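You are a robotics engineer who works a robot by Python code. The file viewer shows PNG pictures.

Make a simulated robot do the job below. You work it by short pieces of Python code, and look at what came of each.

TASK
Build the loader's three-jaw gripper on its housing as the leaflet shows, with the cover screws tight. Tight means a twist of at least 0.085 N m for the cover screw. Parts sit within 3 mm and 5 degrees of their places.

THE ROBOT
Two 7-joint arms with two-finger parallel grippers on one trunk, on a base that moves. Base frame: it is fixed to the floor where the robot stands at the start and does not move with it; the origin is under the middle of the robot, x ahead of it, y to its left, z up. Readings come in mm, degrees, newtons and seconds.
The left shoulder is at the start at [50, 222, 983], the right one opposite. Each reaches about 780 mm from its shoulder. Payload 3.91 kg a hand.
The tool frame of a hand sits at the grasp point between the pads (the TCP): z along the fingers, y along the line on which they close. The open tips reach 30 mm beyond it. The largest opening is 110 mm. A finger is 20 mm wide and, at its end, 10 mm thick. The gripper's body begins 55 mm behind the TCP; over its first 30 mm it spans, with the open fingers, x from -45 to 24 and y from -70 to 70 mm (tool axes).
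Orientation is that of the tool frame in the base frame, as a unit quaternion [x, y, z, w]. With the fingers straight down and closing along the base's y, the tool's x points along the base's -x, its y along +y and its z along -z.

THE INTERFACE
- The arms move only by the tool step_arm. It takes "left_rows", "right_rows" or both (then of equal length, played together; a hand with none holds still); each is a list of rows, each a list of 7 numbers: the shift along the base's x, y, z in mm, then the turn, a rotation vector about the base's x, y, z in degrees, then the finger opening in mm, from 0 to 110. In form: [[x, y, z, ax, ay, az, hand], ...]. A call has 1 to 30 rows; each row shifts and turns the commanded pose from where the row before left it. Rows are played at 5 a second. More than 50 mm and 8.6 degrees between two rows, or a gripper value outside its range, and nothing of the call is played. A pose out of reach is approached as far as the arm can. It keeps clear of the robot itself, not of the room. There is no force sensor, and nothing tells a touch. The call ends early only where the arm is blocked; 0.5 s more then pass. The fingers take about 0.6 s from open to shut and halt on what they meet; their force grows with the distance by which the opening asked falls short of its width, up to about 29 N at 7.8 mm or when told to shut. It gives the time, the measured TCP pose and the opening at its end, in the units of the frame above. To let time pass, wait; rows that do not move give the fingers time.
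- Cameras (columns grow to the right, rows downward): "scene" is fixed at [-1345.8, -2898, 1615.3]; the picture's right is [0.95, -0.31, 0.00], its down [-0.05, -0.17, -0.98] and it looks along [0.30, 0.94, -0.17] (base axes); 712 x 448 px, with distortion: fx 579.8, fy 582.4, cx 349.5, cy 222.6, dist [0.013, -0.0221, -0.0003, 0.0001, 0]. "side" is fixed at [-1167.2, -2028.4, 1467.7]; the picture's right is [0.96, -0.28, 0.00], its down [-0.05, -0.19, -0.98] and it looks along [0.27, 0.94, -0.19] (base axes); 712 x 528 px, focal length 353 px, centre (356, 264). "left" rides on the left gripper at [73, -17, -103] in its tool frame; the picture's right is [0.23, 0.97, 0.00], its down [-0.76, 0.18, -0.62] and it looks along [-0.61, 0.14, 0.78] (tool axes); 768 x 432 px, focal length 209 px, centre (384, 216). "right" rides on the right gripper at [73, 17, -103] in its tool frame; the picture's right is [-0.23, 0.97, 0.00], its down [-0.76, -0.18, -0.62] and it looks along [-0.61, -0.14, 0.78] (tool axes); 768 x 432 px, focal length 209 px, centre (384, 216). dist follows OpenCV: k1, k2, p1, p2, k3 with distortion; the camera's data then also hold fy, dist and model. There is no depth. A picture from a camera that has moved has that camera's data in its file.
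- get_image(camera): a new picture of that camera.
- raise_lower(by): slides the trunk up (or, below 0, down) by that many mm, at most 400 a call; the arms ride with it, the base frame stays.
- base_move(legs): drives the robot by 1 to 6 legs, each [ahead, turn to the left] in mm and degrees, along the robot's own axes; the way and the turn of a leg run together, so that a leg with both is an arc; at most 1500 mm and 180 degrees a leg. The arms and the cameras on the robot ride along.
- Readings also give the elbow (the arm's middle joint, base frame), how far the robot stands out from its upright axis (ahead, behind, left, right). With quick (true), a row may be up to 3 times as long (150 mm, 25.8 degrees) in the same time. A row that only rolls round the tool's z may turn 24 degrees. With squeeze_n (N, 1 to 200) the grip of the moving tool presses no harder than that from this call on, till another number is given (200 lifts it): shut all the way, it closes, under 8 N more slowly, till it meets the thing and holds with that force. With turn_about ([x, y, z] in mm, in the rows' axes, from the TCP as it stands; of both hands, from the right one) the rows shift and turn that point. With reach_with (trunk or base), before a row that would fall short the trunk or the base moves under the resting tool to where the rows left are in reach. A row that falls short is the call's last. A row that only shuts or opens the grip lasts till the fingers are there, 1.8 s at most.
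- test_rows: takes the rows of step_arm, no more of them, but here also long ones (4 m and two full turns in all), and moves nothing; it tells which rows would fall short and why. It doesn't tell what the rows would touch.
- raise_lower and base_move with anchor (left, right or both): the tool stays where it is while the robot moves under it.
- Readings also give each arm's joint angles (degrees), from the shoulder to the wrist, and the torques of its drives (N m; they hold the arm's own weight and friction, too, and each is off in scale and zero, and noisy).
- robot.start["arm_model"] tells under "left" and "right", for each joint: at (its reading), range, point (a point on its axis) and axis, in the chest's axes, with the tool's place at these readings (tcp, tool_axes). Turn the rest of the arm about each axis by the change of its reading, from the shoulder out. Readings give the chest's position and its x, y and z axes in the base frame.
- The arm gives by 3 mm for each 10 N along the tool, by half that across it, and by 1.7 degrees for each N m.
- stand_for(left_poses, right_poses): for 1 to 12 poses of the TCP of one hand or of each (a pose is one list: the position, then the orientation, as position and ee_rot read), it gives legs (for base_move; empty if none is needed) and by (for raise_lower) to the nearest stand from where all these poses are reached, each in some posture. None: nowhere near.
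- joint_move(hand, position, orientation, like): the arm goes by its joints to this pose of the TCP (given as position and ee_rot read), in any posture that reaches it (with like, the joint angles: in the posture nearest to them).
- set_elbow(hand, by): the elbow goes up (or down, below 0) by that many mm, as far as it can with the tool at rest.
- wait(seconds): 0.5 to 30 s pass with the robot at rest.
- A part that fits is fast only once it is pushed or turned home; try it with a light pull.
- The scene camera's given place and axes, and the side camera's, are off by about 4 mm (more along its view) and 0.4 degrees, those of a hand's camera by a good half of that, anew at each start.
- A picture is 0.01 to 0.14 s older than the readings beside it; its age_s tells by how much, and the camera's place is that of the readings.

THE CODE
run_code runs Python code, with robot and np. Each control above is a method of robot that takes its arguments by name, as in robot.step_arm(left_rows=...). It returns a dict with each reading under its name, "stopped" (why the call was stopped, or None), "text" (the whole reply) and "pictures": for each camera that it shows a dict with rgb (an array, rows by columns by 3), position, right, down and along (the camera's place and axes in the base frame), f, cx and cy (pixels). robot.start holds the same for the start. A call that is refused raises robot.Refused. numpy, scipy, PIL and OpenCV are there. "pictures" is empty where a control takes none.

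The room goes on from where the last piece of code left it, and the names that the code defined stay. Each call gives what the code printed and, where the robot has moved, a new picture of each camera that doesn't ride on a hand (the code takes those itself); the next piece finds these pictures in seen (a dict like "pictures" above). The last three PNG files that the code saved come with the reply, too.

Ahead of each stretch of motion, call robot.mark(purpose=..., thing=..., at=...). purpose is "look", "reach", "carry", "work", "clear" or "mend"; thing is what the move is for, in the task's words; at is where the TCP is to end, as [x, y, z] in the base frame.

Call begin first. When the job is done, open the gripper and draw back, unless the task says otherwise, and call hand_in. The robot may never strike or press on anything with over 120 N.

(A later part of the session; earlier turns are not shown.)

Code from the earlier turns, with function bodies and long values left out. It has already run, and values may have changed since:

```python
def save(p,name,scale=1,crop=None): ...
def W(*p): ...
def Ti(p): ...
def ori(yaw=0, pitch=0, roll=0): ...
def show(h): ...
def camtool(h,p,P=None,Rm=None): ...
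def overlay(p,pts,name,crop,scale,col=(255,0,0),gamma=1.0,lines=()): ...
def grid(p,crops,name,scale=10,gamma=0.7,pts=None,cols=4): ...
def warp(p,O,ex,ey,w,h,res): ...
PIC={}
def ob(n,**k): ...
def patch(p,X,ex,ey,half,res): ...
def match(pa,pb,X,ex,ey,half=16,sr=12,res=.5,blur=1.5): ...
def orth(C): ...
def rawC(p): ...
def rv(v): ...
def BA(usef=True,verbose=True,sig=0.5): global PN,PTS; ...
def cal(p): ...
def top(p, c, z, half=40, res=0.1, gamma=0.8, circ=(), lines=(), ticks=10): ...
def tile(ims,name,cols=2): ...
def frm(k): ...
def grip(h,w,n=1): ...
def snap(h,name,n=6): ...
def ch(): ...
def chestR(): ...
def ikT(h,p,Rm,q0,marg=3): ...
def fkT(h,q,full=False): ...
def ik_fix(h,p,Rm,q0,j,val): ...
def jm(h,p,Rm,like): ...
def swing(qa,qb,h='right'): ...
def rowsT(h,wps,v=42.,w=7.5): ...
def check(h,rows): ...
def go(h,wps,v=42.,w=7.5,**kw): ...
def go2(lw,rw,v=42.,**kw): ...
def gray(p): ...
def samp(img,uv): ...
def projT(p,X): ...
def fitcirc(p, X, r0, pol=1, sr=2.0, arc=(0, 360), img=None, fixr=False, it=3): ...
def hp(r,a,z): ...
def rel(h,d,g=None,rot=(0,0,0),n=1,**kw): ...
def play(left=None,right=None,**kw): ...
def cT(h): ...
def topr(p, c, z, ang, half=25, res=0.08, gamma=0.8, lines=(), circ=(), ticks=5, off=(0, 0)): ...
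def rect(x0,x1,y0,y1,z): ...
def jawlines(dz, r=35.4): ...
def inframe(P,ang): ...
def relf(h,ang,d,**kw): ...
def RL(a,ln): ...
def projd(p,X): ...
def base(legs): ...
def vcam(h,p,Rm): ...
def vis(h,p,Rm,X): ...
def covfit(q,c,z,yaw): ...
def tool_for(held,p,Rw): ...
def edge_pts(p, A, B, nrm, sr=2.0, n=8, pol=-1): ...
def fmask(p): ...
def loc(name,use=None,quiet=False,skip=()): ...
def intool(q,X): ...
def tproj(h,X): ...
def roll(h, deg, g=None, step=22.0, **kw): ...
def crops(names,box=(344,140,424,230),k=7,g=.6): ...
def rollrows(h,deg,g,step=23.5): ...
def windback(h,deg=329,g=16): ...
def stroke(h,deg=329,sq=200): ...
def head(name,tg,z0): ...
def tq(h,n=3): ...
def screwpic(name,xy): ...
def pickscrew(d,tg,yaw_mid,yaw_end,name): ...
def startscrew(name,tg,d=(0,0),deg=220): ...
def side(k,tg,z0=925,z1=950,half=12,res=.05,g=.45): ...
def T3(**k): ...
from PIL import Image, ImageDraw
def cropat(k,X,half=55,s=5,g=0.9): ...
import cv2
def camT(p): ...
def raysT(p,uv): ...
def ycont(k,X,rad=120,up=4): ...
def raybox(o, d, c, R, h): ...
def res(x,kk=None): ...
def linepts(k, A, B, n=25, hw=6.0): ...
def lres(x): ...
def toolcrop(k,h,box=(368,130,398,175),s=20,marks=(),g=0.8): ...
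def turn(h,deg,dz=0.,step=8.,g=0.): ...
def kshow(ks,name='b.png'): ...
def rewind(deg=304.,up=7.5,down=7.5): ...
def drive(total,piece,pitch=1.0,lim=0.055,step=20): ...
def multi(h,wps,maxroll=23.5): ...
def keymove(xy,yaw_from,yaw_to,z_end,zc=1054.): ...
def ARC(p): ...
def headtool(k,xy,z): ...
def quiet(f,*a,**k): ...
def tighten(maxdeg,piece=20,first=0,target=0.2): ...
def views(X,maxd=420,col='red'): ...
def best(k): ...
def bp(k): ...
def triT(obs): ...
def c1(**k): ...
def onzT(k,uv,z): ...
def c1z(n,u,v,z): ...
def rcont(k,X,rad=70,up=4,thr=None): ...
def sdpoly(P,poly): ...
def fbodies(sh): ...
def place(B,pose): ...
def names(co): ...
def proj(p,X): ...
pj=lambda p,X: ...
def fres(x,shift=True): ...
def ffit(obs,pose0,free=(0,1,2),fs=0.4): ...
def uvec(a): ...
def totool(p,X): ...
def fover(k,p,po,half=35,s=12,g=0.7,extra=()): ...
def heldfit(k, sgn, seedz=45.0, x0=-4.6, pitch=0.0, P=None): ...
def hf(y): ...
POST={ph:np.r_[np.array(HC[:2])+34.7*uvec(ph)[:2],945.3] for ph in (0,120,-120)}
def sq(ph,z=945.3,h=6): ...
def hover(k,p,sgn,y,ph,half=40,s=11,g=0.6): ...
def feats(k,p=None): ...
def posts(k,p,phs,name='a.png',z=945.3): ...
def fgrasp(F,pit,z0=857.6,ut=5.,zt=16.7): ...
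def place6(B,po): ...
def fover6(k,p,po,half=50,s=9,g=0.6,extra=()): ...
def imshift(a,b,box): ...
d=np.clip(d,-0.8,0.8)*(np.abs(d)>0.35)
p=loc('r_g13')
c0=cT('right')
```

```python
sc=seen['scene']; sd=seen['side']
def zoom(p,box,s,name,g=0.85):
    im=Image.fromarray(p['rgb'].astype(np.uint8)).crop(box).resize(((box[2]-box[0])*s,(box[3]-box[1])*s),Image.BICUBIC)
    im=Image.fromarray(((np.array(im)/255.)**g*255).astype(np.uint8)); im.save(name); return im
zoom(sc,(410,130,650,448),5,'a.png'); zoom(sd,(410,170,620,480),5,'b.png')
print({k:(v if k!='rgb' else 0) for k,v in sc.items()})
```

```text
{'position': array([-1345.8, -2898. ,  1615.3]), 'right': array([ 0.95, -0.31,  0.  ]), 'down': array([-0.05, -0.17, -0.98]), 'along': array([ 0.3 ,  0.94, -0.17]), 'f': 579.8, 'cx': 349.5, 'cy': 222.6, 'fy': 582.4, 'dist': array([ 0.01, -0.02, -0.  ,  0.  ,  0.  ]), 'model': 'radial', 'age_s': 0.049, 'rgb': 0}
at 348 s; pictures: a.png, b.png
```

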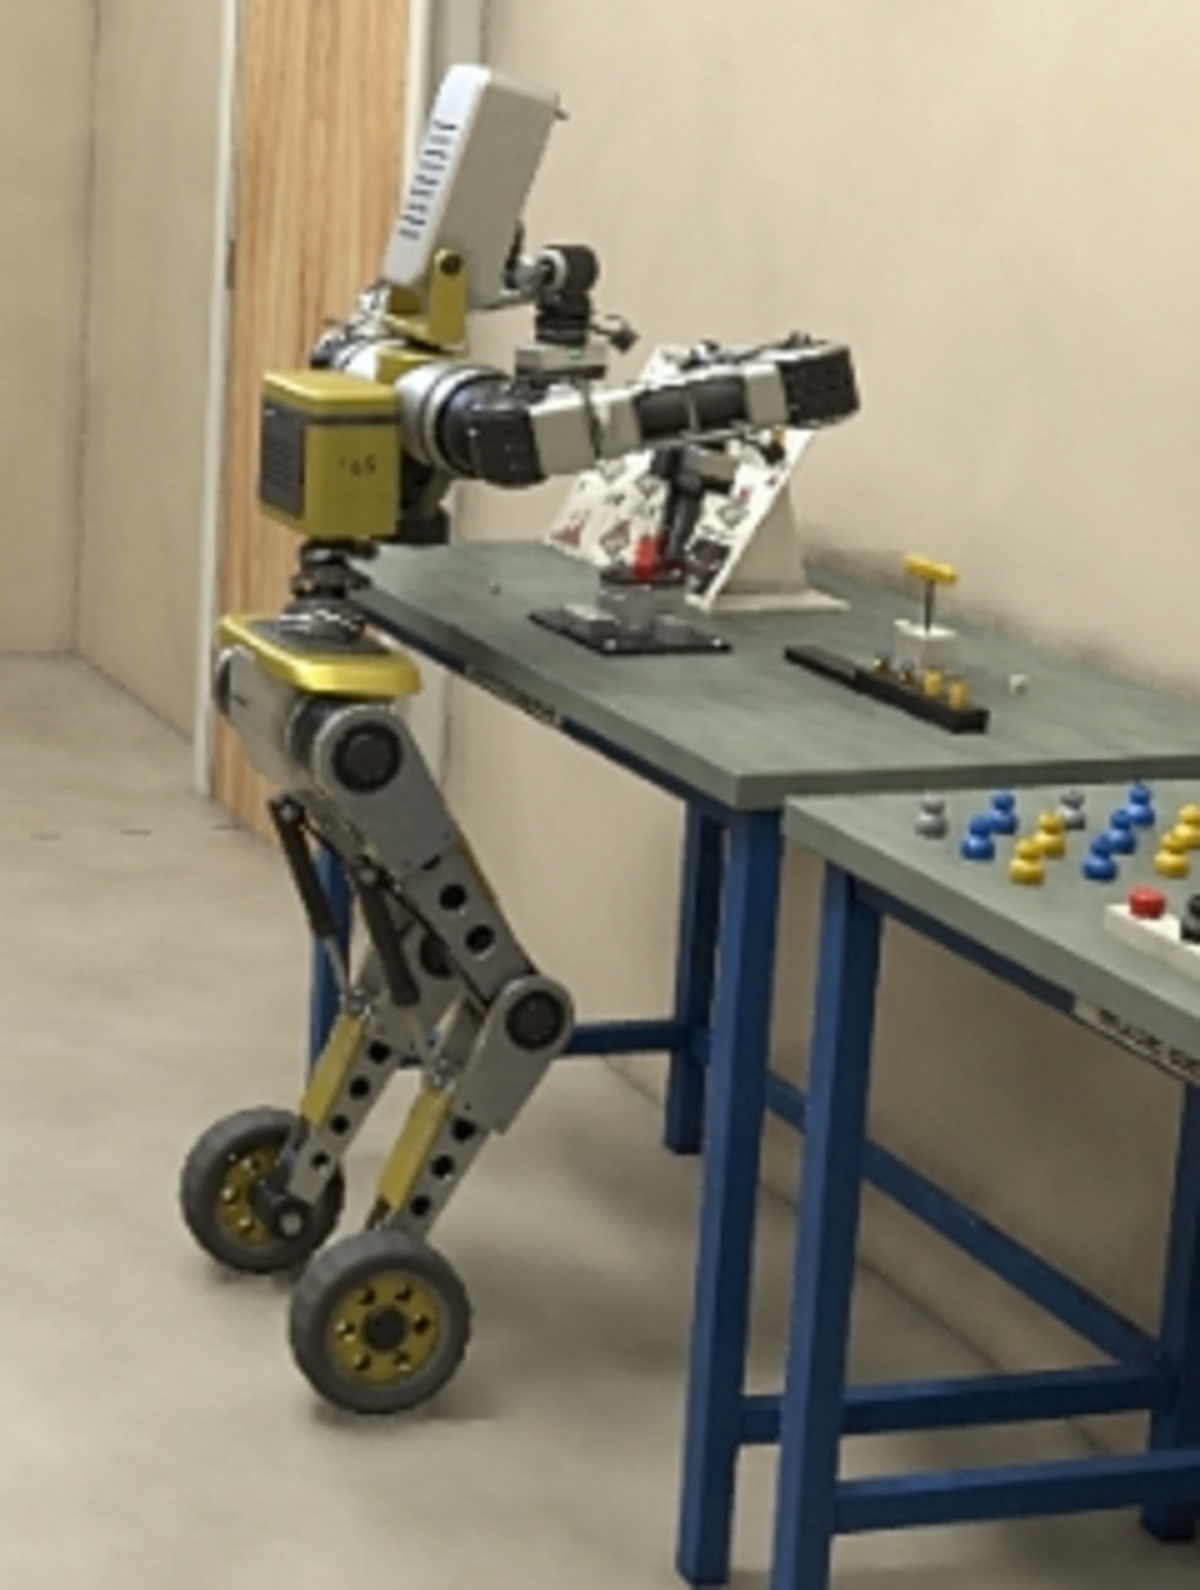

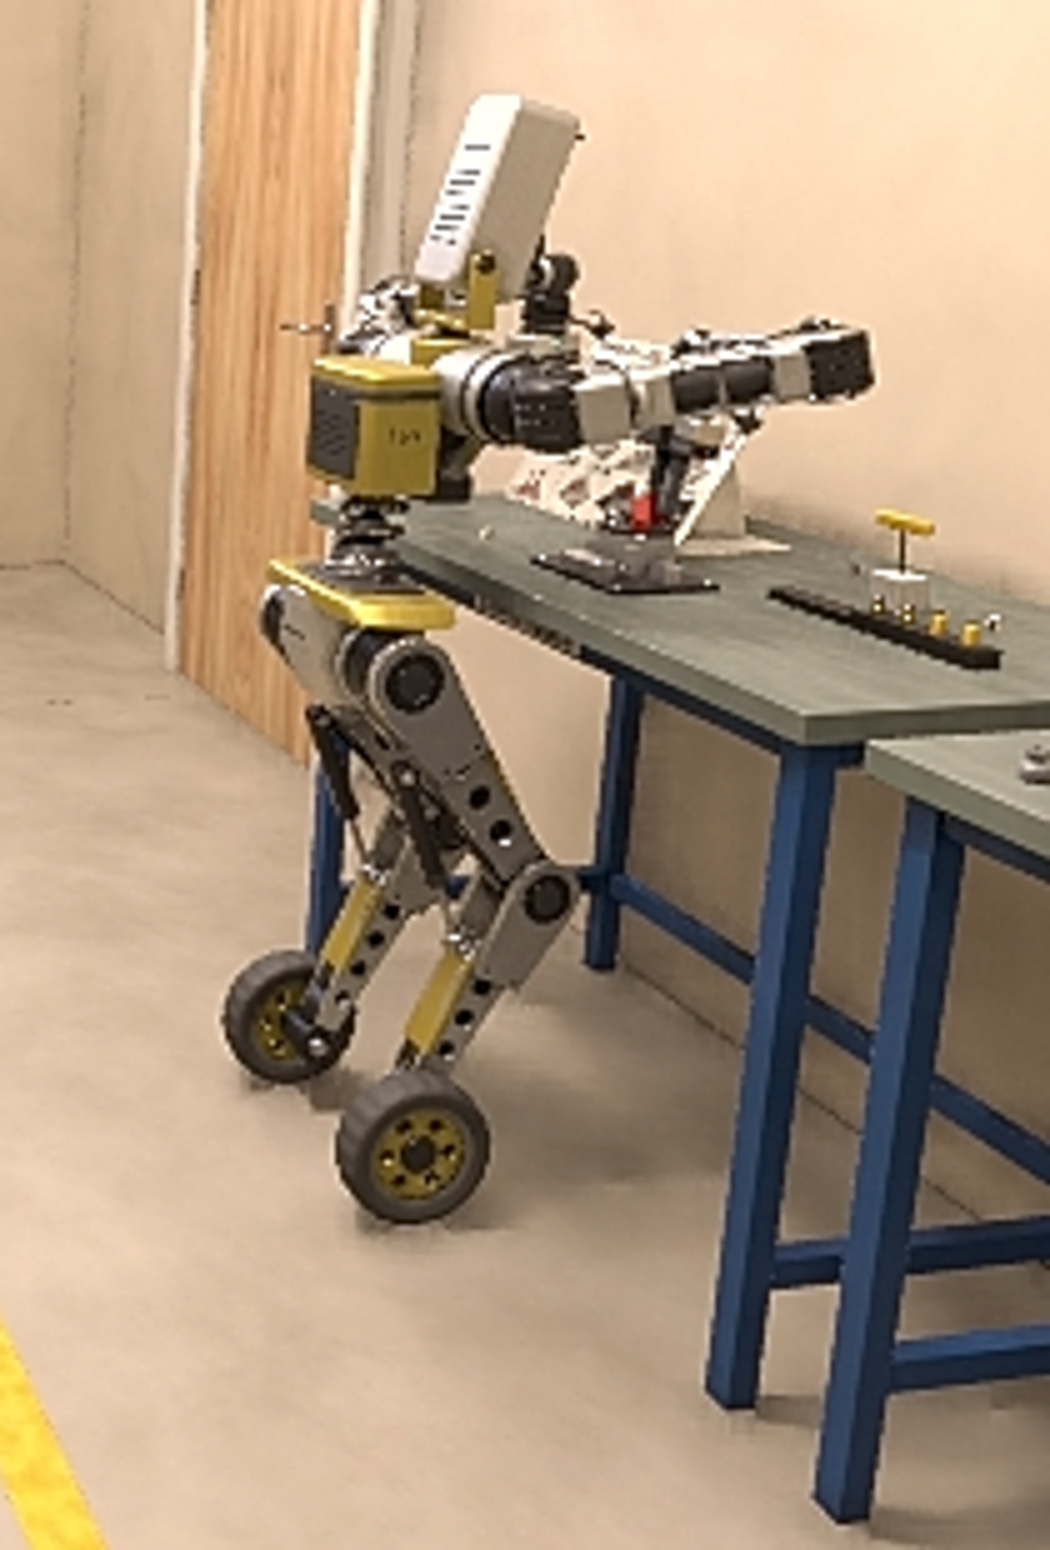

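```python
def fray(p,u,v):
    fy=p.get('fy',p['f']); x=np.array([(u-p['cx'])/p['f'],(v-p['cy'])/fy])
    if 'dist' in p and p['dist'] is not None:
        x=cv2.undistortPoints(np.array([[[u,v]]],float),np.array([[p['f'],0,p['cx']],[0,fy,p['cy']],[0,0,1]]),np.array(p['dist'],float))[0,0]
    o,M=camT(p); return o,np.r_[x,1]@M
def fz(p,u,v,z): o,d=fray(p,u,v); return np.round(o+d*(z-o[2])/d[2])
S=lambda x,y:(410+x/5-.5,130+y/5-.5); D=lambda x,y:(410+x/5-.5,170+y/5-.5)
for nm,(x,y),z in [('wall',(605,1058),0),('wall',(780,1200),0),('wall',(985,1365),0),('room corner',(75,655),0),('wall',(190,770),0),('door L',(205,795),0),('leg BL',(690,1152),0),('leg FR',(712,1583),0),('bench FR',(738,778),857.6),('bench FL',(345,550),857.6),('knee',(535,1015),400)]:
    print('scene',nm,fz(sc,*S(x,y),z))
for nm,(x,y),z in [('wall',(635,972),0),('wall',(725,1037),0),('wall',(850,1128),0),('room corner',(66,562),0),('door L',(172,670),0),('door',(305,765),0),('leg BL',(602,968),0),('leg FR',(735,1408),0),('bench FR',(808,715),857.6),('bench FL',(312,505),857.6)]:
    print('side',nm,fz(sd,*D(x,y),z))
for nm,(u,v),z in [('floor/wall',(0,690),0),('floor/wall',(95,632),0),('door foot',(140,672),0),('door foot',(203,703),0)]:
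    print('r_c1',nm,np.round(onzT('r_c1',(u/2,v/2),z)))
def tri2(a,b):
    A=np.zeros((3,3));B=np.zeros(3)
    for o,d in (a,b): d=d/np.linalg.norm(d); M=np.eye(3)-np.outer(d,d); A+=M; B+=M@o
    return np.round(np.linalg.solve(A,B))
print('knee',tri2(fray(sc,*S(535,1015)),fray(sd,*D(545,897))),'wheel',tri2(fray(sc,*S(385,1328)),fray(sd,*D(418,1152))),'hip',tri2(fray(sc,*S(365,755)),fray(sd,*D(412,678))))
```

```text
scene wall [1107.  741.    0.]
scene wall [1093.  237.    0.]
scene wall [1083. -221.    0.]
scene room corner [1097. 3290.    0.]
scene wall [1029. 2319.    0.]
scene door L [ 998. 2147.    0.]
scene leg BL [1056.  402.    0.]
scene leg FR [ 533. -587.    0.]
scene bench FR [ 469. -648.  858.]
scene bench FL [522. 406. 858.]
scene knee [580. -60. 400.]
side wall [1114.  453.    0.]
side wall [1114.  225.    0.]
side wall [1112.  -46.    0.]
side room corner [1111. 3468.    0.]
side door L [ 993. 2252.    0.]
side door [1014. 1507.    0.]
side leg BL [1066.  476.    0.]
side leg FR [ 533. -551.   -0.]
side bench FR [ 493. -577.  858.]
side bench FL [466. 487. 858.]
r_c1 floor/wall [1226. 4388.    0.]
r_c1 floor/wall [1185. 3288.    0.]
r_c1 door foot [ 930. 3464.    0.]
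r_c1 door foot [ 630. 3476.    0.]
knee [617.   9. 375.] wheel [425. -34.  15.] hip [403.  42. 699.]
at 348 s; pictures: none, as the robot has not moved
```

```python
robot.mark(purpose="clear",thing="red finger",at=list(W(650,-230,1060)))
play(right=[[0,0,-3.2,0,0,0,0.],[0,0,0,0,0,0,28.]])
c0=cT('right')
go('right',[(np.array([c0[0]+6,c0[1],1030.]),None,30.),(np.array([700,-100,1055.]),ori(-168,7),30.)])
snap('right','r_g16'); p=loc('r_g16'); save(PIC['r_g16'],'a.png',2)
go('right',[(np.array([660,-235,1060.]),ori(-140,0),32.)])
def fhouse(k,p,ph,z0=932.3):
    c=POST[ph]; return [c[0],c[1],ph+180,z0,0,0]
tile([fover6('r_g16',p,fhouse('r_g16',p,ph),half=40,s=10) for ph in (0,-120)],'b.png',2)
```

```text
right T [719.5 -40.4 975.7] yaw,pitch,roll [-180.    12.1   -0. ] w 28.4 q [105.  28. -98. 112. -66.  86.  81.] t 348.5
   meas-cmd [ 1.1 -0.9 -2.9] rot [ 0.   0.1 -0.5]
right T [ 701.5 -101.1 1053.9] yaw,pitch,roll [-168.1    7.1   -0.2] w 30.0 q [114.  40. -91. 120. -60.  95.  70.] t 349.7
   meas-cmd [ 1.5 -1.1 -1.1] rot [ 0.1  0.1 -0.1]
r_g16 cam-tcp [ 700.62 -101.37 1053.29] ypr [-168.29    6.98   -0.09] minus cmd [ 0.6 -1.4 -1.7]
loc r_g16 ['sR', 'sL', 'pFL', 'pFR', 'pBL', 'pBR'] ['sLb', 'sLf', 'sLo', 'sRb', 'sRf', 'sRo'] shift [ 1.24  0.29 -0.63] rms 0.81 TCP [ 701.92 -101.02 1052.6 ] minus cmd [ 1.92 -1.02 -2.4 ]
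right T [ 659.7 -237.1 1057.2] yaw,pitch,roll [-140.2   -0.1    0. ] w 32.5 q [113.  74. -83. 136. -64. 105.  26.] t 351.2
   meas-cmd [-0.3 -2.1 -2.8] rot [ 0.  -0.1 -0.2]
at 351 s; pictures: scene, side, a.png, b.png
```

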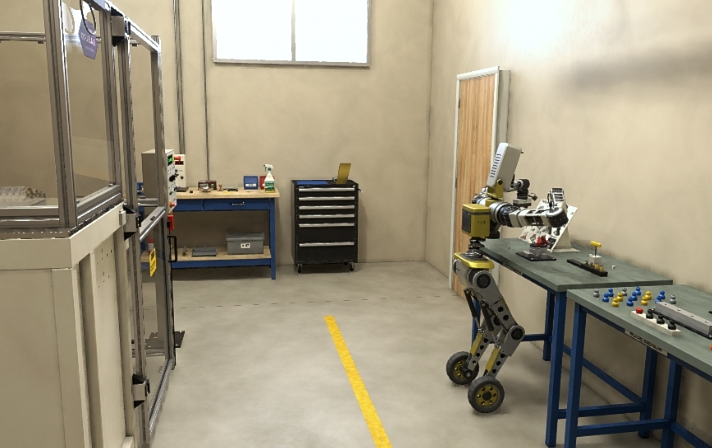

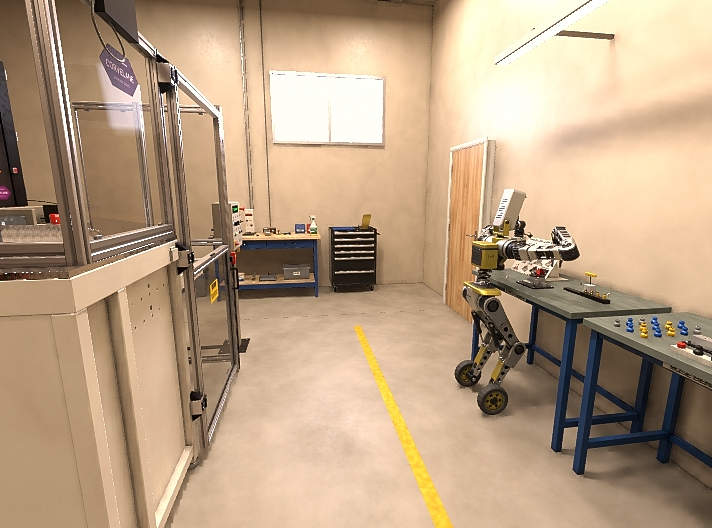

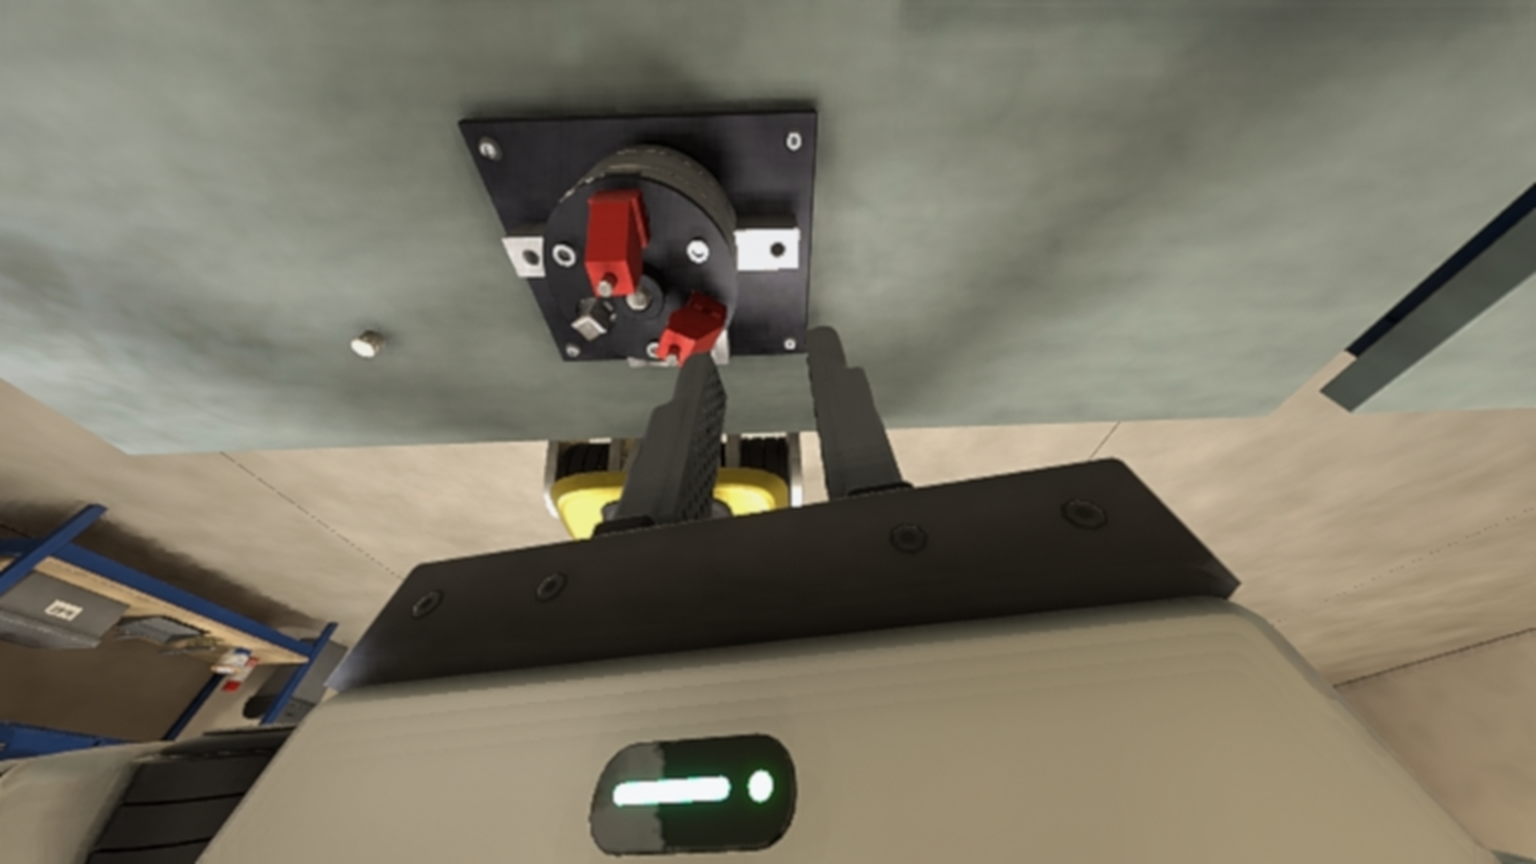

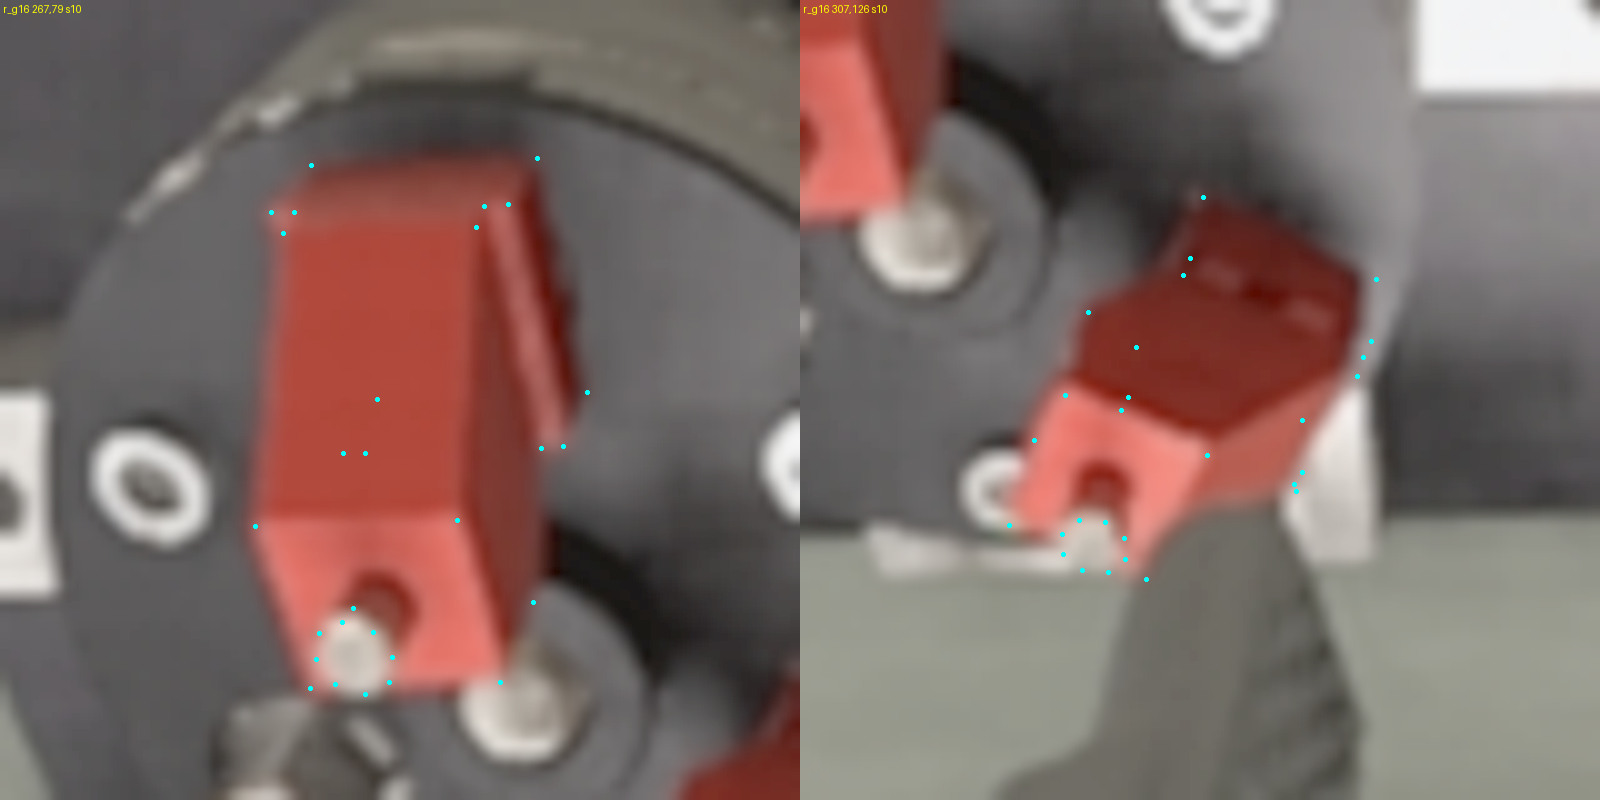

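```python
def ony(k,u2,v2,y):
    o,d=raysT(bp(k),np.array([u2/2-.25,v2/2-.25])); d=d[0]; return np.round(o+d*(y-o[1])/d[1])
print('prop left edge',[ony('r_c1',*q,407) for q in [(246,654),(200,714),(150,778),(90,862)]])
print('prop right edge',[ony('r_c1',*q,146) for q in [(398,567),(360,618),(318,692),(250,785),(197,862)]])
print('prop in r_g1',[np.round(onzT('r_g1',(u/2-.25,v/2-.25),861)) for u,v in [(755,477),(1020,428),(1055,318),(718,396)]])
print('prop in r_k9',[np.round(onzT('r_k9',(u/2-.25,v/2-.25),861)) for u,v in [(392,467),(335,380),(597,403)]], [ony('r_k9',u,v,146) for u,v in [(392,467),(358,535)]])
# gripper body corners in the tool frame
p=cal('r_g1'); Rt=np.array(p['Rt']); Pt=np.array(p['Pt'])
for u,v in [(415,565),(1120,460),(328,685),(1240,583),(330,700),(1235,600)]:
    o,d=raysT(p,np.array([u/2-.25,v/2-.25])); o=Rt.T@(W(*o)-Pt); d=Rt.T@W(*d[0])
    print((u,v),[np.round(o+d*(x-o[0])/d[0],1) for x in (15,24)])
zoom(PIC['r_c1'],(0,250,260,432),6,'a.png')
```

```text
prop left edge [array([999., 407., 860.]), array([984., 407., 911.]), array([972., 407., 957.]), array([ 956.,  407., 1005.])]
prop right edge [array([1001.,  146.,  860.]), array([993., 146., 905.]), array([977., 146., 953.]), array([ 968.,  146., 1003.]), array([ 961.,  146., 1034.])]
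prop in r_g1 [array([1002.,  142.,  861.]), array([823., 145., 861.]), array([822.,  57., 861.]), array([998.,  56., 861.])]
prop in r_k9 [array([1012.,  146.,  861.]), array([1015.,   56.,  861.]), array([822.,  56., 861.])] [array([1012.,  146.,  861.]), array([988., 146., 932.])]
(415, 565) [array([ 15. , -66.6, -48.6]), array([ 24. , -52.7, -56.5])]
(1120, 460) [array([ 15. ,  60.4, -49.1]), array([ 24. ,  53.3, -56.9])]
(328, 685) [array([ 15. , -65.8, -70.2]), array([ 24. , -52. , -74.6])]
(1240, 583) [array([ 15. ,  60.5, -70. ]), array([ 24. ,  53.3, -74.4])]
(330, 700) [array([ 15. , -63.2, -72.5]), array([ 24. , -49.8, -76.5])]
(1235, 600) [array([ 15. ,  58.5, -71.8]), array([ 24. ,  51.7, -75.9])]
at 351 s; pictures: a.png
```

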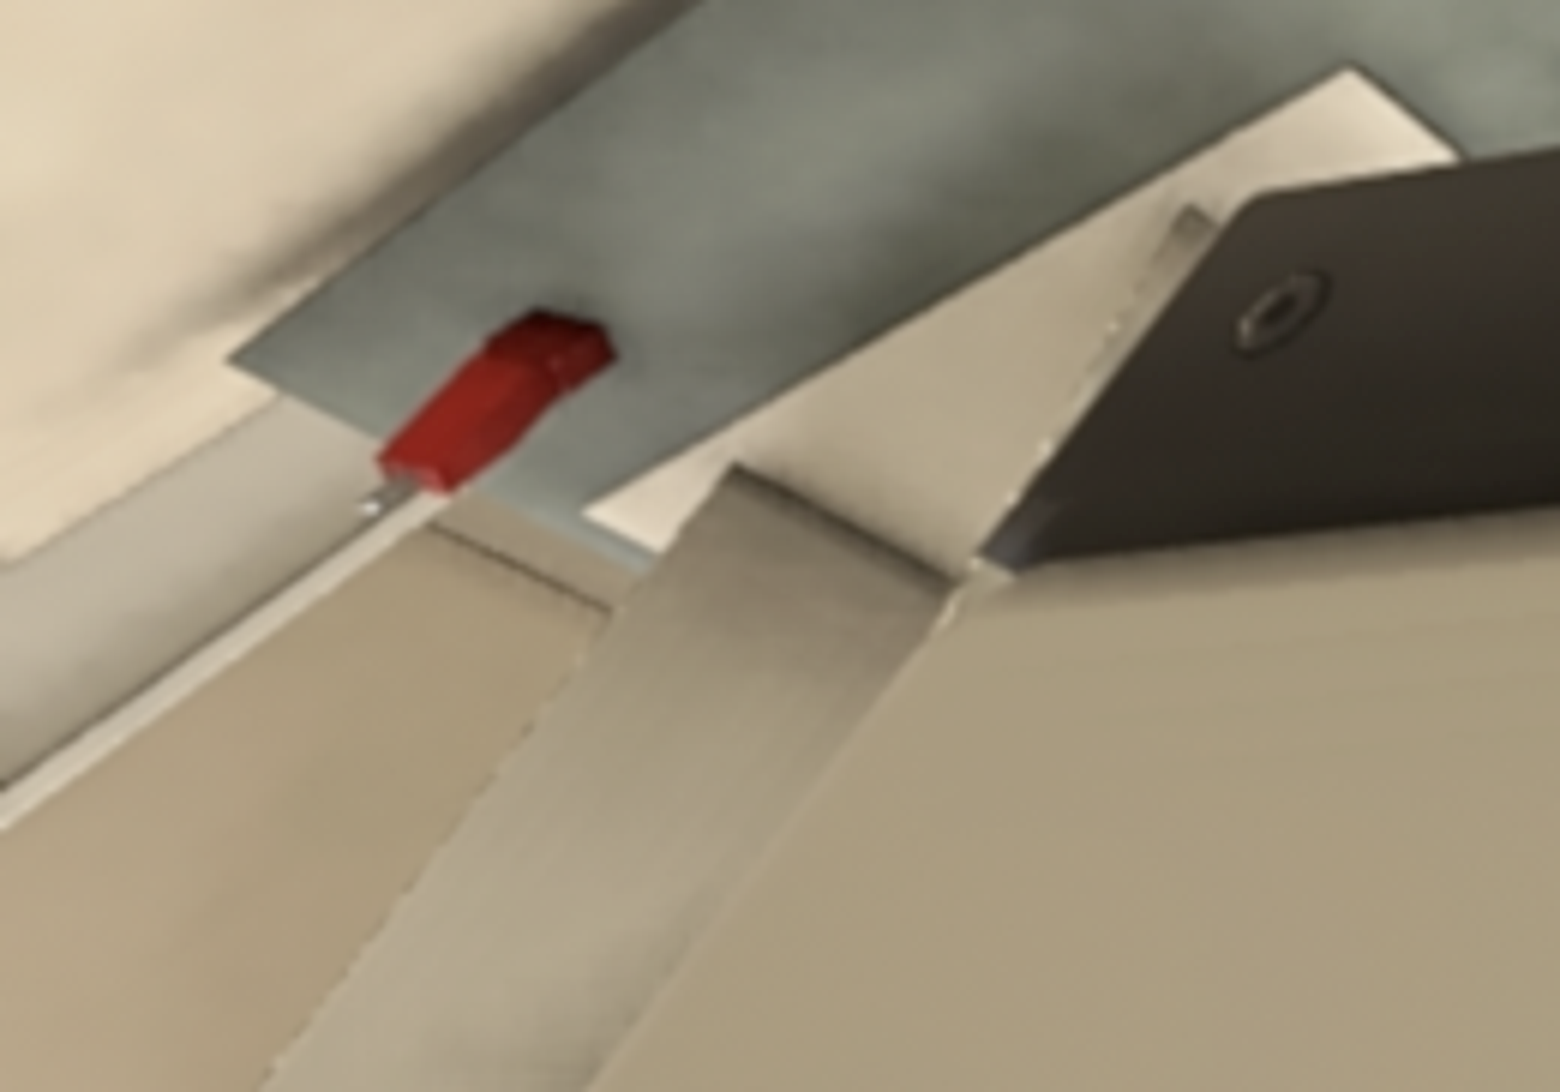

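```python
r=robot.wait(seconds=0.5)
print(r['left_joint angles'],r['robot x, y, heading'],r['chest position'],cT('left'))
S0=np.r_[Ti(np.r_[r['robot x, y, heading'][:2],0])[:2],r['robot x, y, heading'][2]+7.5]; print(S0)
def toS0(S1,p,yaw):
    a=np.radians(S0[2]-S1[2]); R2=np.array([[np.cos(a),-np.sin(a)],[np.sin(a),np.cos(a)]])
    return np.r_[R2@(np.array(p[:2])-S1[:2])+S0[:2],p[2]],yaw+S0[2]-S1[2]
def sgrasp(F,yaw,pit,ut=0.,zt=25.):
    u=uvec(yaw); zax=np.sin(np.radians(pit))*u+[0,0,-np.cos(np.radians(pit))]
    return np.array([F[0],F[1],857.6+zt])+ut*u-29.5*zax, zax
def trows(h,wps):
    rows=rowsT(h,wps,v=400,w=60); t=robot.test_rows(**{h+'_rows':[list(map(float,x)) for x in rows]}); return t['text']
F3=np.array([1062,385,123.])
G3,zax=sgrasp(F3,115,-60); print(G3,G3-190*zax)
for S1 in ([320,800,-70],[380,810,-75],[420,820,-85],[360,780,-90]):
    S1=np.array(S1,float); w=[]
    for P_,y_,pt in [((720,600,1030),95,-30),(G3-150*zax,115,-60),(G3,115,-60),(G3+[-20,140,25],115,-60),((720,440,G3[2]),123,-60),((720,440,903),123,10)]:
        P0,y0=toS0(S1,P_,y_); w.append((P0,ori(y0,pt),34.))
    print(S1,trows('left',w)[:600])
    P0,y0=toS0(S1,G3,115); print(ikT('left',P0,ori(y0,-60),np.array(r['left_joint angles'],float)))
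```

```text
[104.2, 59.2, -77.2, 128.0, -68.4, 104.6, 2.4] [388.3, -28.8, -7.6] [388.2, -31.0, 1123.6] [ 704.57  230.59 1060.26]
[388.74  22.13  -0.1 ]
[1051.2   408.15  897.35] [981.66 557.28 992.35]
[320. 800. -70.] left hand would fall short: row 4, 5 (row 4: joint 5 at its end (1 is at the shoulder); short by 66.0 mm and 2.0 degrees; another posture of the arm reaches the last pose; with reach_with the robot looks for a place from which the rows are in reach)
(array([ 67.31,  65.32, -82.12,  58.19, -82.06,  14.38, -10.18]), np.float64(0.00034613584963371063))
[380. 810. -75.] left hand would fall short: row 4, 5 (row 4: joint 5 at its end (1 is at the shoulder); short by 106.0 mm and 3.0 degrees; another posture of the arm reaches the last pose; with reach_with the robot looks for a place from which the rows are in reach)
(array([  54.21,   76.72,  -70.88,   79.33, -132.86,   16.99,   42.79]), np.float64(0.001138819224833463))
[420. 820. -85.] left hand would fall short: row 2, 3, 4, 5 (row 2: joint 4 at its end (1 is at the shoulder); short by 114.0 mm and 48.0 degrees; another posture of the arm reaches the last pose; with reach_with the robot looks for a place from which the rows are in reach)
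(array([  96.35,   93.72, -121.05,   93.49, -161.  ,   18.8 ,   78.37]), np.float64(0.0018609060681054345))
[360. 780. -90.] left hand would fall short: row 1, 2, 3, 4, 5 (row 1: joint 4 at its end (1 is at the shoulder); short by 8.0 mm and 3.0 degrees; another posture of the arm reaches the last pose; with reach_with the robot looks for a place from which the rows are in reach)
(array([ 117.4 ,  111.69, -129.85,   85.75, -110.83,   15.72,   13.22]), np.float64(0.0027555810955299503))
at 352 s; pictures: scene, side
```

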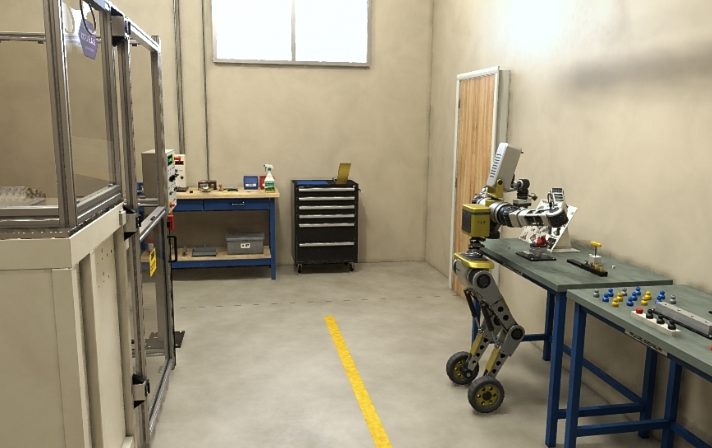

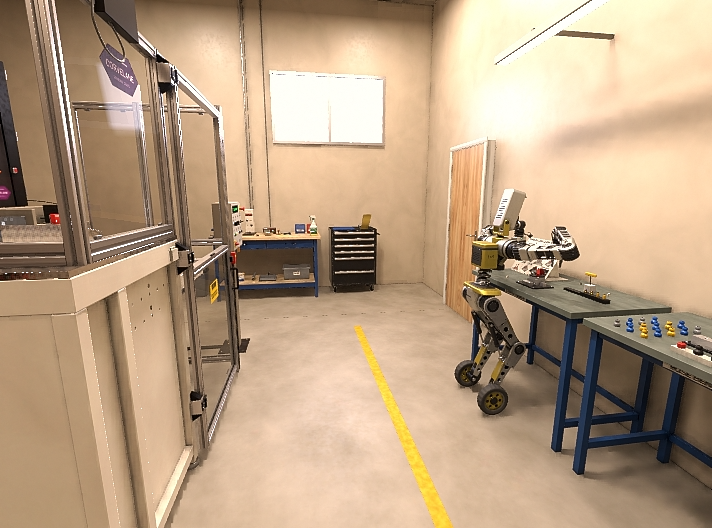

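```python
def leaflet_pts():
    P=[]
    for t in np.linspace(0,1,40):
        for y in np.r_[np.linspace(300,485,20)]: P.append([819+t*150,y,860+t*262])
    for z in np.linspace(860,1060,30):
        xb=1000-0.3*(z-860); xf=819+(z-860)*0.573
        for x in np.linspace(xf,xb,8): P.append([x,402,z])
    return np.array(P)
LP=leaflet_pts()
def segd(P,A,B):
    E=B-A; t=np.clip((P-A)@E/(E@E),0,1); return np.linalg.norm(P-(A+t[:,None]*E),axis=1).min()
def RTof(yaw,pit):
    u=uvec(yaw); z=np.sin(np.radians(pit))*u+[0,0,-np.cos(np.radians(pit))]; y=uvec(yaw+90); return np.c_[np.cross(y,z),y,z]
def handclear(Pt,R,side=-1,op=34,LP=LP,wall=1114):
    out={}; L_=(LP-Pt)@R
    def box(lo,hi):
        lo=np.array(lo,float);hi=np.array(hi,float); q=np.maximum(lo-L_,L_-hi); d=np.linalg.norm(np.maximum(q,0),axis=1)+np.minimum(q.max(1),0)
        Cn=np.array([[a,b,c] for a in(lo[0],hi[0]) for b in(lo[1],hi[1]) for c in(lo[2],hi[2])])@R.T+Pt
        return round(d.min()),round(wall-Cn[:,0].max()),round(Cn[:,2].min()-857.6)
    out['body']=box([-45,-55,-115],[26,55,-55]); out['cam']=box([30,side*17-25,-130],[100,side*17+25,-80]); out['fing']=box([-10,-op/2-17,-55],[10,op/2+17,30])
    Wr=Pt-190*R[:,2]; out['wrist']=round(segd(LP,Pt-115*R[:,2],Pt-215*R[:,2])-42)
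    return out,Wr
def elbows(Sh,Wr,head):
    d=Wr-Sh; D=np.linalg.norm(d); e=d/D; a=(298**2-289**2+D*D)/(2*D); rr=np.sqrt(max(298**2-a*a,0))
    up=np.array([0,0,1.])-e*e[2]; up/=np.linalg.norm(up); lf=np.cross(up,e)
    return D,[Sh+a*e+rr*(np.cos(np.radians(s))*lf+np.sin(np.radians(s))*up) for s in (-20,0,20,45)]
for yaw,pit in [(115,-60),(115,-50),(115,-45),(118,-45),(115,-40),(115,-30)]:
    G3,zax=sgrasp(F3,yaw,pit,ut=1.5,zt=15+10*abs(np.sin(np.radians(pit)))); R=RTof(yaw,pit); o,Wr=handclear(G3,R); print(yaw,pit,o,np.round(Wr))
    for S1 in ([320,800,-70],[400,820,-70],[480,840,-75]):
        Sh=np.r_[S1[:2],1123]+50*uvec(S1[2])+222*uvec(S1[2]+90); D,E=elbows(Sh,Wr,S1[2])
        print('    ',S1,round(D),[(round(segd(LP,Wr,e)-42),round(np.degrees(np.arccos((Wr-e)@zax/289)))) for e in E])
```

```text
115 -60 {'body': (19, 28, 27), 'cam': (72, 34, 104), 'fing': (23, 20, 15), 'wrist': 62} [981. 559. 991.]
     [320, 800, -70] 529 [(63, 27), (63, 18), (63, 10), (63, 10)]
     [400, 820, -70] 477 [(63, 29), (63, 20), (63, 12), (63, 10)]
     [480, 840, -75] 420 [(63, 38), (63, 31), (63, 26), (63, 25)]
115 -50 {'body': (17, 23, 43), 'cam': (70, 23, 116), 'fing': (26, 19, 15), 'wrist': 45} [ 990.  539. 1021.]
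     [320, 800, -70] 541 [(45, 39), (45, 31), (45, 23), (44, 18)]
     [400, 820, -70] 489 [(45, 41), (45, 31), (45, 21), (45, 7)]
     [480, 840, -75] 432 [(45, 48), (45, 38), (45, 28), (45, 17)]
115 -45 {'body': (17, 20, 50), 'cam': (71, 17, 121), 'fing': (27, 19, 15), 'wrist': 35} [ 996.  527. 1035.]
     [320, 800, -70] 549 [(37, 45), (37, 37), (36, 31), (35, 25)]
     [400, 820, -70] 498 [(37, 47), (37, 37), (37, 27), (37, 14)]
     [480, 840, -75] 441 [(37, 53), (37, 43), (37, 31), (37, 17)]
118 -45 {'body': (14, 24, 50), 'cam': (68, 19, 121), 'fing': (25, 19, 15), 'wrist': 28} [ 988.  523. 1035.]
     [320, 800, -70] 545 [(29, 44), (29, 37), (29, 29), (28, 22)]
     [400, 820, -70] 495 [(29, 48), (29, 38), (29, 28), (29, 14)]
     [480, 840, -75] 439 [(29, 55), (29, 45), (29, 34), (29, 19)]
115 -40 {'body': (17, 17, 57), 'cam': (72, 12, 125), 'fing': (28, 18, 15), 'wrist': 25} [1002.  514. 1047.]
     [320, 800, -70] 559 [(28, 50), (28, 44), (27, 38), (25, 33)]
     [400, 820, -70] 509 [(30, 53), (30, 43), (30, 33), (29, 21)]
     [480, 840, -75] 452 [(30, 58), (30, 47), (30, 35), (30, 20)]
115 -30 {'body': (17, 11, 71), 'cam': (77, 1, 130), 'fing': (31, 18, 15), 'wrist': 11} [1015.  486. 1068.]
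     [320, 800, -70] 584 [(6, 59), (5, 57), (4, 55), (3, 54)]
     [400, 820, -70] 535 [(21, 63), (20, 55), (18, 46), (13, 37)]
     [480, 840, -75] 479 [(25, 68), (25, 57), (23, 45), (19, 31)]
at 352 s; pictures: none, as the robot has not moved
```

```python
PS=-47.
G3,zax=sgrasp(F3,115,PS,ut=1.5,zt=22.5)
q0=np.array(r['left_joint angles'],float)
for S1 in ([340,805,-70],[330,810,-60],[360,810,-80]):
    S1=np.array(S1,float)
    seq=[((740,600,1040),90,-20),((940,610,1010),112,PS),(G3-100*zax,115,PS),(G3,115,PS),(G3+[0,0,12],115,PS),(G3+[-40,120,20],115,PS),((900,590,930),105,PS),((720,470,915),90,PS),((700,460,G3[2]),90,PS),((700,440,903),90,10),((700,440,1060),90,10)]
    w=[]
    for P_,y_,pt in seq:
        P0,y0=toS0(S1,P_,y_); w.append((P0,ori(y0,pt),34.))
    print(S1,trows('left',w)[:400])
    q=q0.copy()
    for P0,R_,_ in w:
        q,e=ikT('left',P0,R_,q); print('    ',np.round(q),round(e,3))
w=[(np.array([700,150,1060.]),ori(60,5),0.),(np.array([680,60,1040.]),ori(0,10),0.),(np.array([666,-8,1005.]),ori(-60,10),0.),(np.array([666,-8,972.]),ori(-60,10),0.)]
print(trows('left',w)); q=q0.copy()
for P0,R_,_ in w:
    q,e=ikT('left',P0,R_,q); print('    ',np.round(q),round(e,3))
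```

```text
[340. 805. -70.] every row is in reach
     [102.  90. -79. 135. -82.  89.  26.] 0.0
     [101. 111. -94. 118. -99.  51.  11.] 0.0
     [ 93.  80. -99.  84. -98.  38.  13.] 0.0
     [ 81.  62. -95.  57. -86.  29.  -1.] 0.0
     [ 82.  63. -95.  58. -87.  31.   0.] 0.0
     [  82.   89.  -96.   92. -102.   30.   15.] 0.0
     [  81.  108.  -97.  120. -108.   30.   17.] 0.0
     [  76.   77.  -93.  130. -139.   44.   52.] 0.0
     [  73.   73.  -93.  129. -145.   46.   58.] 0.0
     [ 90.  41. -96.  88. -85.  93.  27.] 0.005
     [105.  39. -89.  83. -75. 110.  27.] 0.0
[330. 810. -60.] every row is in reach
     [ 99.  73. -79. 126. -84.  86.  24.] 0.0
     [ 91.  92. -88. 110. -99.  47.  14.] 0.0
     [ 86.  61. -89.  70. -96.  40.   7.] 0.0
     [ 77.  38. -80.  33. -84.  37. -18.] 0.001
     [ 78.  39. -81.  35. -85.  38. -16.] 0.0
     [  74.   70.  -83.   81. -101.   35.   10.] 0.0
     [  72.   89.  -85.  112. -108.   33.   17.] 0.0
     [  70.   61.  -82.  120. -132.   46.   41.] 0.0
     [  67.   57.  -83.  119. -138.   48.   45.] 0.0
     [ 87.  24. -91.  73. -89.  96.  19.] 0.01
     [102.  22. -85.  67. -80. 112.  18.] 0.0
[360. 810. -80.] every row is in reach
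     [126. 103. -94. 141. -80.  98.  30.] 6.685
     [ 127.  131. -101.  124. -105.   70.    5.] 0.0
     [ 120.  100. -120.   94. -106.   44.   16.] 0.0
     [ 102.   80. -125.   72.  -90.   23.   13.] 0.0
     [ 104.   80. -124.   73.  -91.   25.   12.] 0.0
     [ 103.  108. -113.  101. -108.   35.   16.] 0.0
     [  98.  128. -108.  127. -108.   37.   10.] 0.0
     [  94.   91. -114.  138. -146.   45.   61.] 0.001
     [  91.   85. -115.  138. -154.   47.   70.] 0.0
     [  98.   54. -107.   99.  -81.   87.   34.] 0.009
     [114.  52. -99.  95. -69. 107.  34.] 0.0
every row is in reach
     [103.  39. -75. 126. -71. 106. -30.] 0.0
     [100.  22. -75. 127. -81. 102. -74.] 0.0
     [  93.   14.  -78.  123.  -88.   93. -130.] 0.0
     [  90.   14.  -82.  125.  -94.   90. -130.] 0.0
at 352 s; pictures: scene, side
```

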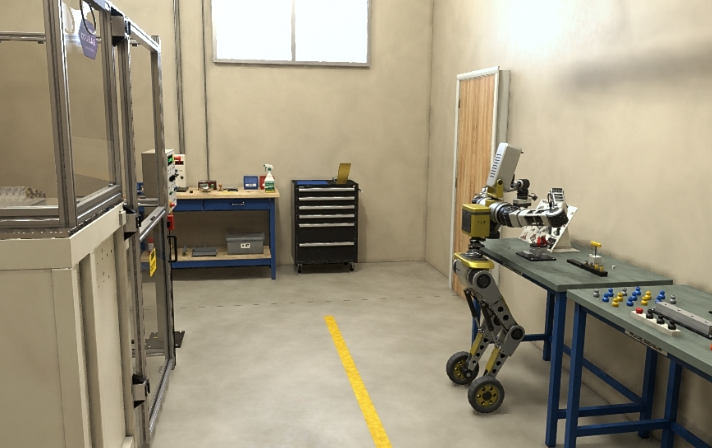

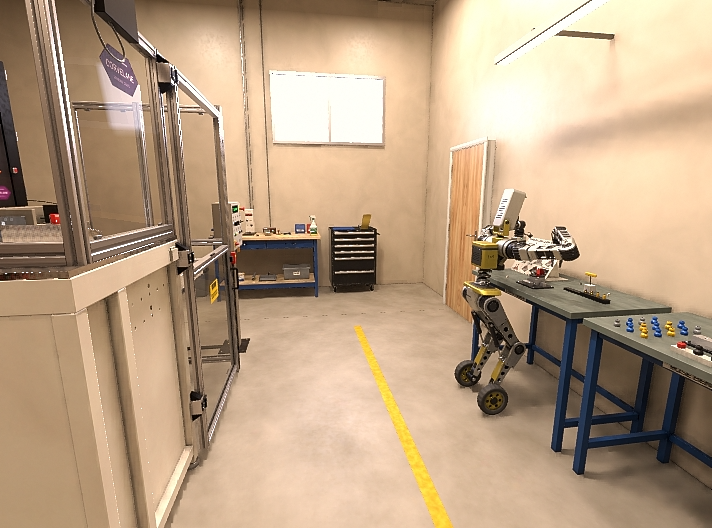

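```python
def fx(p,u,v,x): o,d=fray(p,u,v); return np.round(o+d*(x-o[0])/d[0])
print('wheels',[fz(sd,*D_,100) for D_ in [(410+418/5-.5,170+1152/5-.5),(410+285/5-.5,170+1018/5-.5)]], 'foot', fz(sd,410+412/5-.5,170+1222/5-.5,0), fz(sd,410+290/5-.5,170+1083/5-.5,0))
print('knee',ony.__name__,[np.round((lambda o,d:o+d*(y-o[1])/d[1])(*fray(sd,410+582/5-.5,170+897/5-.5))) for y in (-180,-130)])
def arc(S,L,t,n=20):
    out=[]; x,y,a=S
    for i in range(n):
        am=np.radians(a+t/n/2); x+=L/n*np.cos(am); y+=L/n*np.sin(am); a+=t/n; out.append((x,y,a))
    return np.array(out)
def boxd(P,S,lo,hi):
    a=np.radians(S[2]); Q=(P-S[:2])@np.array([[np.cos(a),-np.sin(a)],[np.sin(a),np.cos(a)]]); q=np.maximum(np.array(lo)-Q,Q-np.array(hi))
    return (np.linalg.norm(np.maximum(q,0),axis=1)+np.minimum(q.max(1),0)).min()
LEG=np.array([[508,455],[508,505],[558,455]]+[[x,505] for x in range(508,1110,30)]+[[x,455] for x in range(508,1110,30)]+[[508,-526],[508,-576]],float)
TOP=np.array([[495,y] for y in range(-586,517,15)]+[[x,516] for x in range(495,1115,20)],float)
def pathclear(S,legs):
    T_=[];S=np.array(S,float)
    for L_,t in legs: A=arc(S,L_,t); T_+=list(A); S=A[-1]
    return S,[min(boxd(LEG,s,(-125,-310),(125,310)) for s in T_),min(boxd(LEG,s,(0,-220),(295,220)) for s in T_),min(boxd(TOP,s,(-150,-190),(100,190)) for s in T_)]
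from scipy.optimize import minimize
S1=np.array([385,825,-58.])
def cost(x):
    legs=x.reshape(3,2)*[100,10]; S,c=pathclear(S0,legs)
    return np.abs(legs[:,0]).sum()+2.5*np.abs(legs[:,1]).sum()+20*np.abs((S-S1)*[1,1,5]).sum()+20*(max(0,70-c[0])+max(0,35-c[1])+max(0,0-c[2]))
bst=None
for x0 in ([-4.7,-9,-8.9,-4.2,3.3,7.4],[-5.7,-11,-6,-0.5,1.5,5.7],[-5,-10,-7,-2,2,6.2]):
    s=minimize(cost,np.array(x0),method='Nelder-Mead',options=dict(maxfev=1200,adaptive=True)); lg=s.x.reshape(3,2)*[100,10]; print(np.round(lg).tolist(),round(s.fun),[np.round(v) for v in pathclear(S0,lg)])
    if bst is None or s.fun<bst[0]: bst=(s.fun,lg)
```

```text
wheels [array([ 351., -155.,  100.]), array([338., 217., 100.])] foot [ 346. -163.    0.] [344. 197.   0.]
knee ony [array([ 539., -180.,  469.]), array([ 576., -130.,  444.])]
[[-468.0, -90.0], [-893.0, -42.0], [333.0, 75.0]] 2212 [array([385., 825., -58.]), array([82., 42., 15.])]
[[-665.0, -114.0], [-642.0, -9.0], [248.0, 65.0]] 2080 [array([385., 822., -58.]), array([70., 39., 22.])]
[[-588.0, -105.0], [-724.0, -21.0], [267.0, 68.0]] 2064 [array([385., 825., -58.]), array([70., 42., 19.])]
at 352 s; pictures: none, as the robot has not moved
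```

```python
def pathclear(S,legs):
    T_=[];S=np.array(S,float)
    for L_,t in legs: A=arc(S,L_,t); T_+=list(A); S=A[-1]
    return S,[min(boxd(LEG,s,(-150,-230),(110,230)) for s in T_),min(boxd(LEG,s,(0,-200),(240,200)) for s in T_),min(boxd(TOP,s,(-293,-190),(100,190)) for s in T_)]
def cost(x):
    legs=x.reshape(3,2)*[100,10]; S,c=pathclear(S0,legs)
    return np.abs(legs[:,0]).sum()+2.5*np.abs(legs[:,1]).sum()+20*np.abs((S-S1)*[1,1,5]).sum()+20*(max(0,105-c[0])+max(0,85-c[1])+max(0,4-c[2]))
bst=None
for x0 in ([-5.9,-10.5,-7.2,-2.1,2.7,6.8],[-5,-10,-6.5,-2,1.5,6.2]):
    s=minimize(cost,np.array(x0),method='Nelder-Mead',options=dict(maxfev=1500,adaptive=True)); lg=s.x.reshape(3,2)*[100,10]; print(np.round(lg).tolist(),round(s.fun),[np.round(v) for v in pathclear(S0,lg)])
    if bst is None or s.fun<bst[0]: bst=(s.fun,lg)
LG=np.round(bst[1]).tolist()
# where the hands and elbows sweep
for nm,P_ in [('Lhand',(316,208)),('Lelbow',(270,400)),('Rhand',(271,-257))]:
    S_=S0.copy(); tr=[]
    for L_,t in LG:
        A=arc(S_,L_,t,4); S_=A[-1]; tr+=[tuple(np.round(a[:2]+P_[0]*uvec(a[2])[:2]+P_[1]*uvec(a[2]+90)[:2])) for a in A]
    print(nm,[(int(a),int(b)) for a,b in tr])
```

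```text
[[-593.0, -105.0], [-727.0, -21.0], [271.0, 69.0]] 2079 [array([385., 825., -58.]), array([154.,  97.,  19.])]
[[-576.0, -109.0], [-564.0, -25.0], [84.0, 76.0]] 1748 [array([385., 825., -58.]), array([105.,  85.,  18.])]
Lhand [(625, 96), (493, 14), (337, 1), (194, 61), (206, 184), (233, 304), (272, 421), (323, 533), (436, 513), (549, 531), (651, 585), (729, 668)]
Lelbow [(672, 288), (623, 162), (521, 74), (390, 42), (400, 143), (420, 243), (452, 340), (493, 432), (630, 473), (745, 556), (828, 672), (868, 809)]
Rhand [(371, -296), (88, -219), (-129, -20), (-231, 256), (-194, 423), (-140, 586), (-68, 742), (21, 889), (34, 751), (92, 625), (187, 525), (310, 461)]
at 352 s; pictures: none, as the robot has not moved
```

```python
robot.mark(purpose="reach",thing="red finger",at=list(W(*G3)))
r=base(LG)
if not isinstance(r,dict): r=robot.wait(seconds=0.5)
def standT(r): return np.r_[Ti(np.r_[r['robot x, y, heading'][:2],0])[:2],r['robot x, y, heading'][2]+7.5]
print(r['stopped'],standT(r),cT('left'),cT('right'),r['left_joint angles'],Ti(np.array(r['left_elbow'])),r['chest position'])
snap('left','l_e1'); save(PIC['l_e1'],'a.png',2)
```

```text
None [496.2, 765.0, -66.4] [392.1  823.22   0.  ] chest [ 392.48  821.86 1123.8 ]
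left T [ 734.7  659.5 1059.6] yaw,pitch,roll [51.3 -0.1 -0.2] w 45.1 q [104.  59. -77. 128. -68. 105.   2.] t 362.9
right T [ 314.9  455.7 1056.9] yaw,pitch,roll [160.8  -0.1  -0. ] w 32.5 q [113.  74. -83. 136. -64. 105.  26.] t 362.9
None [392.1  823.22 -58.9 ] [ 734.7   659.54 1059.6 ] [ 314.91  455.7  1056.9 ] [104.2, 59.2, -77.1, 127.9, -68.4, 104.7, 2.4] [ 903.76  883.12 1168.5 ] [496.4, 763.6, 1123.8]
l_e1 cam-tcp [ 736.46  660.98 1060.4 ] ypr [51.26 -0.14 -0.12] minus cmd [1.8 1.4 0.8]
at 363 s; pictures: scene, side, a.png
```

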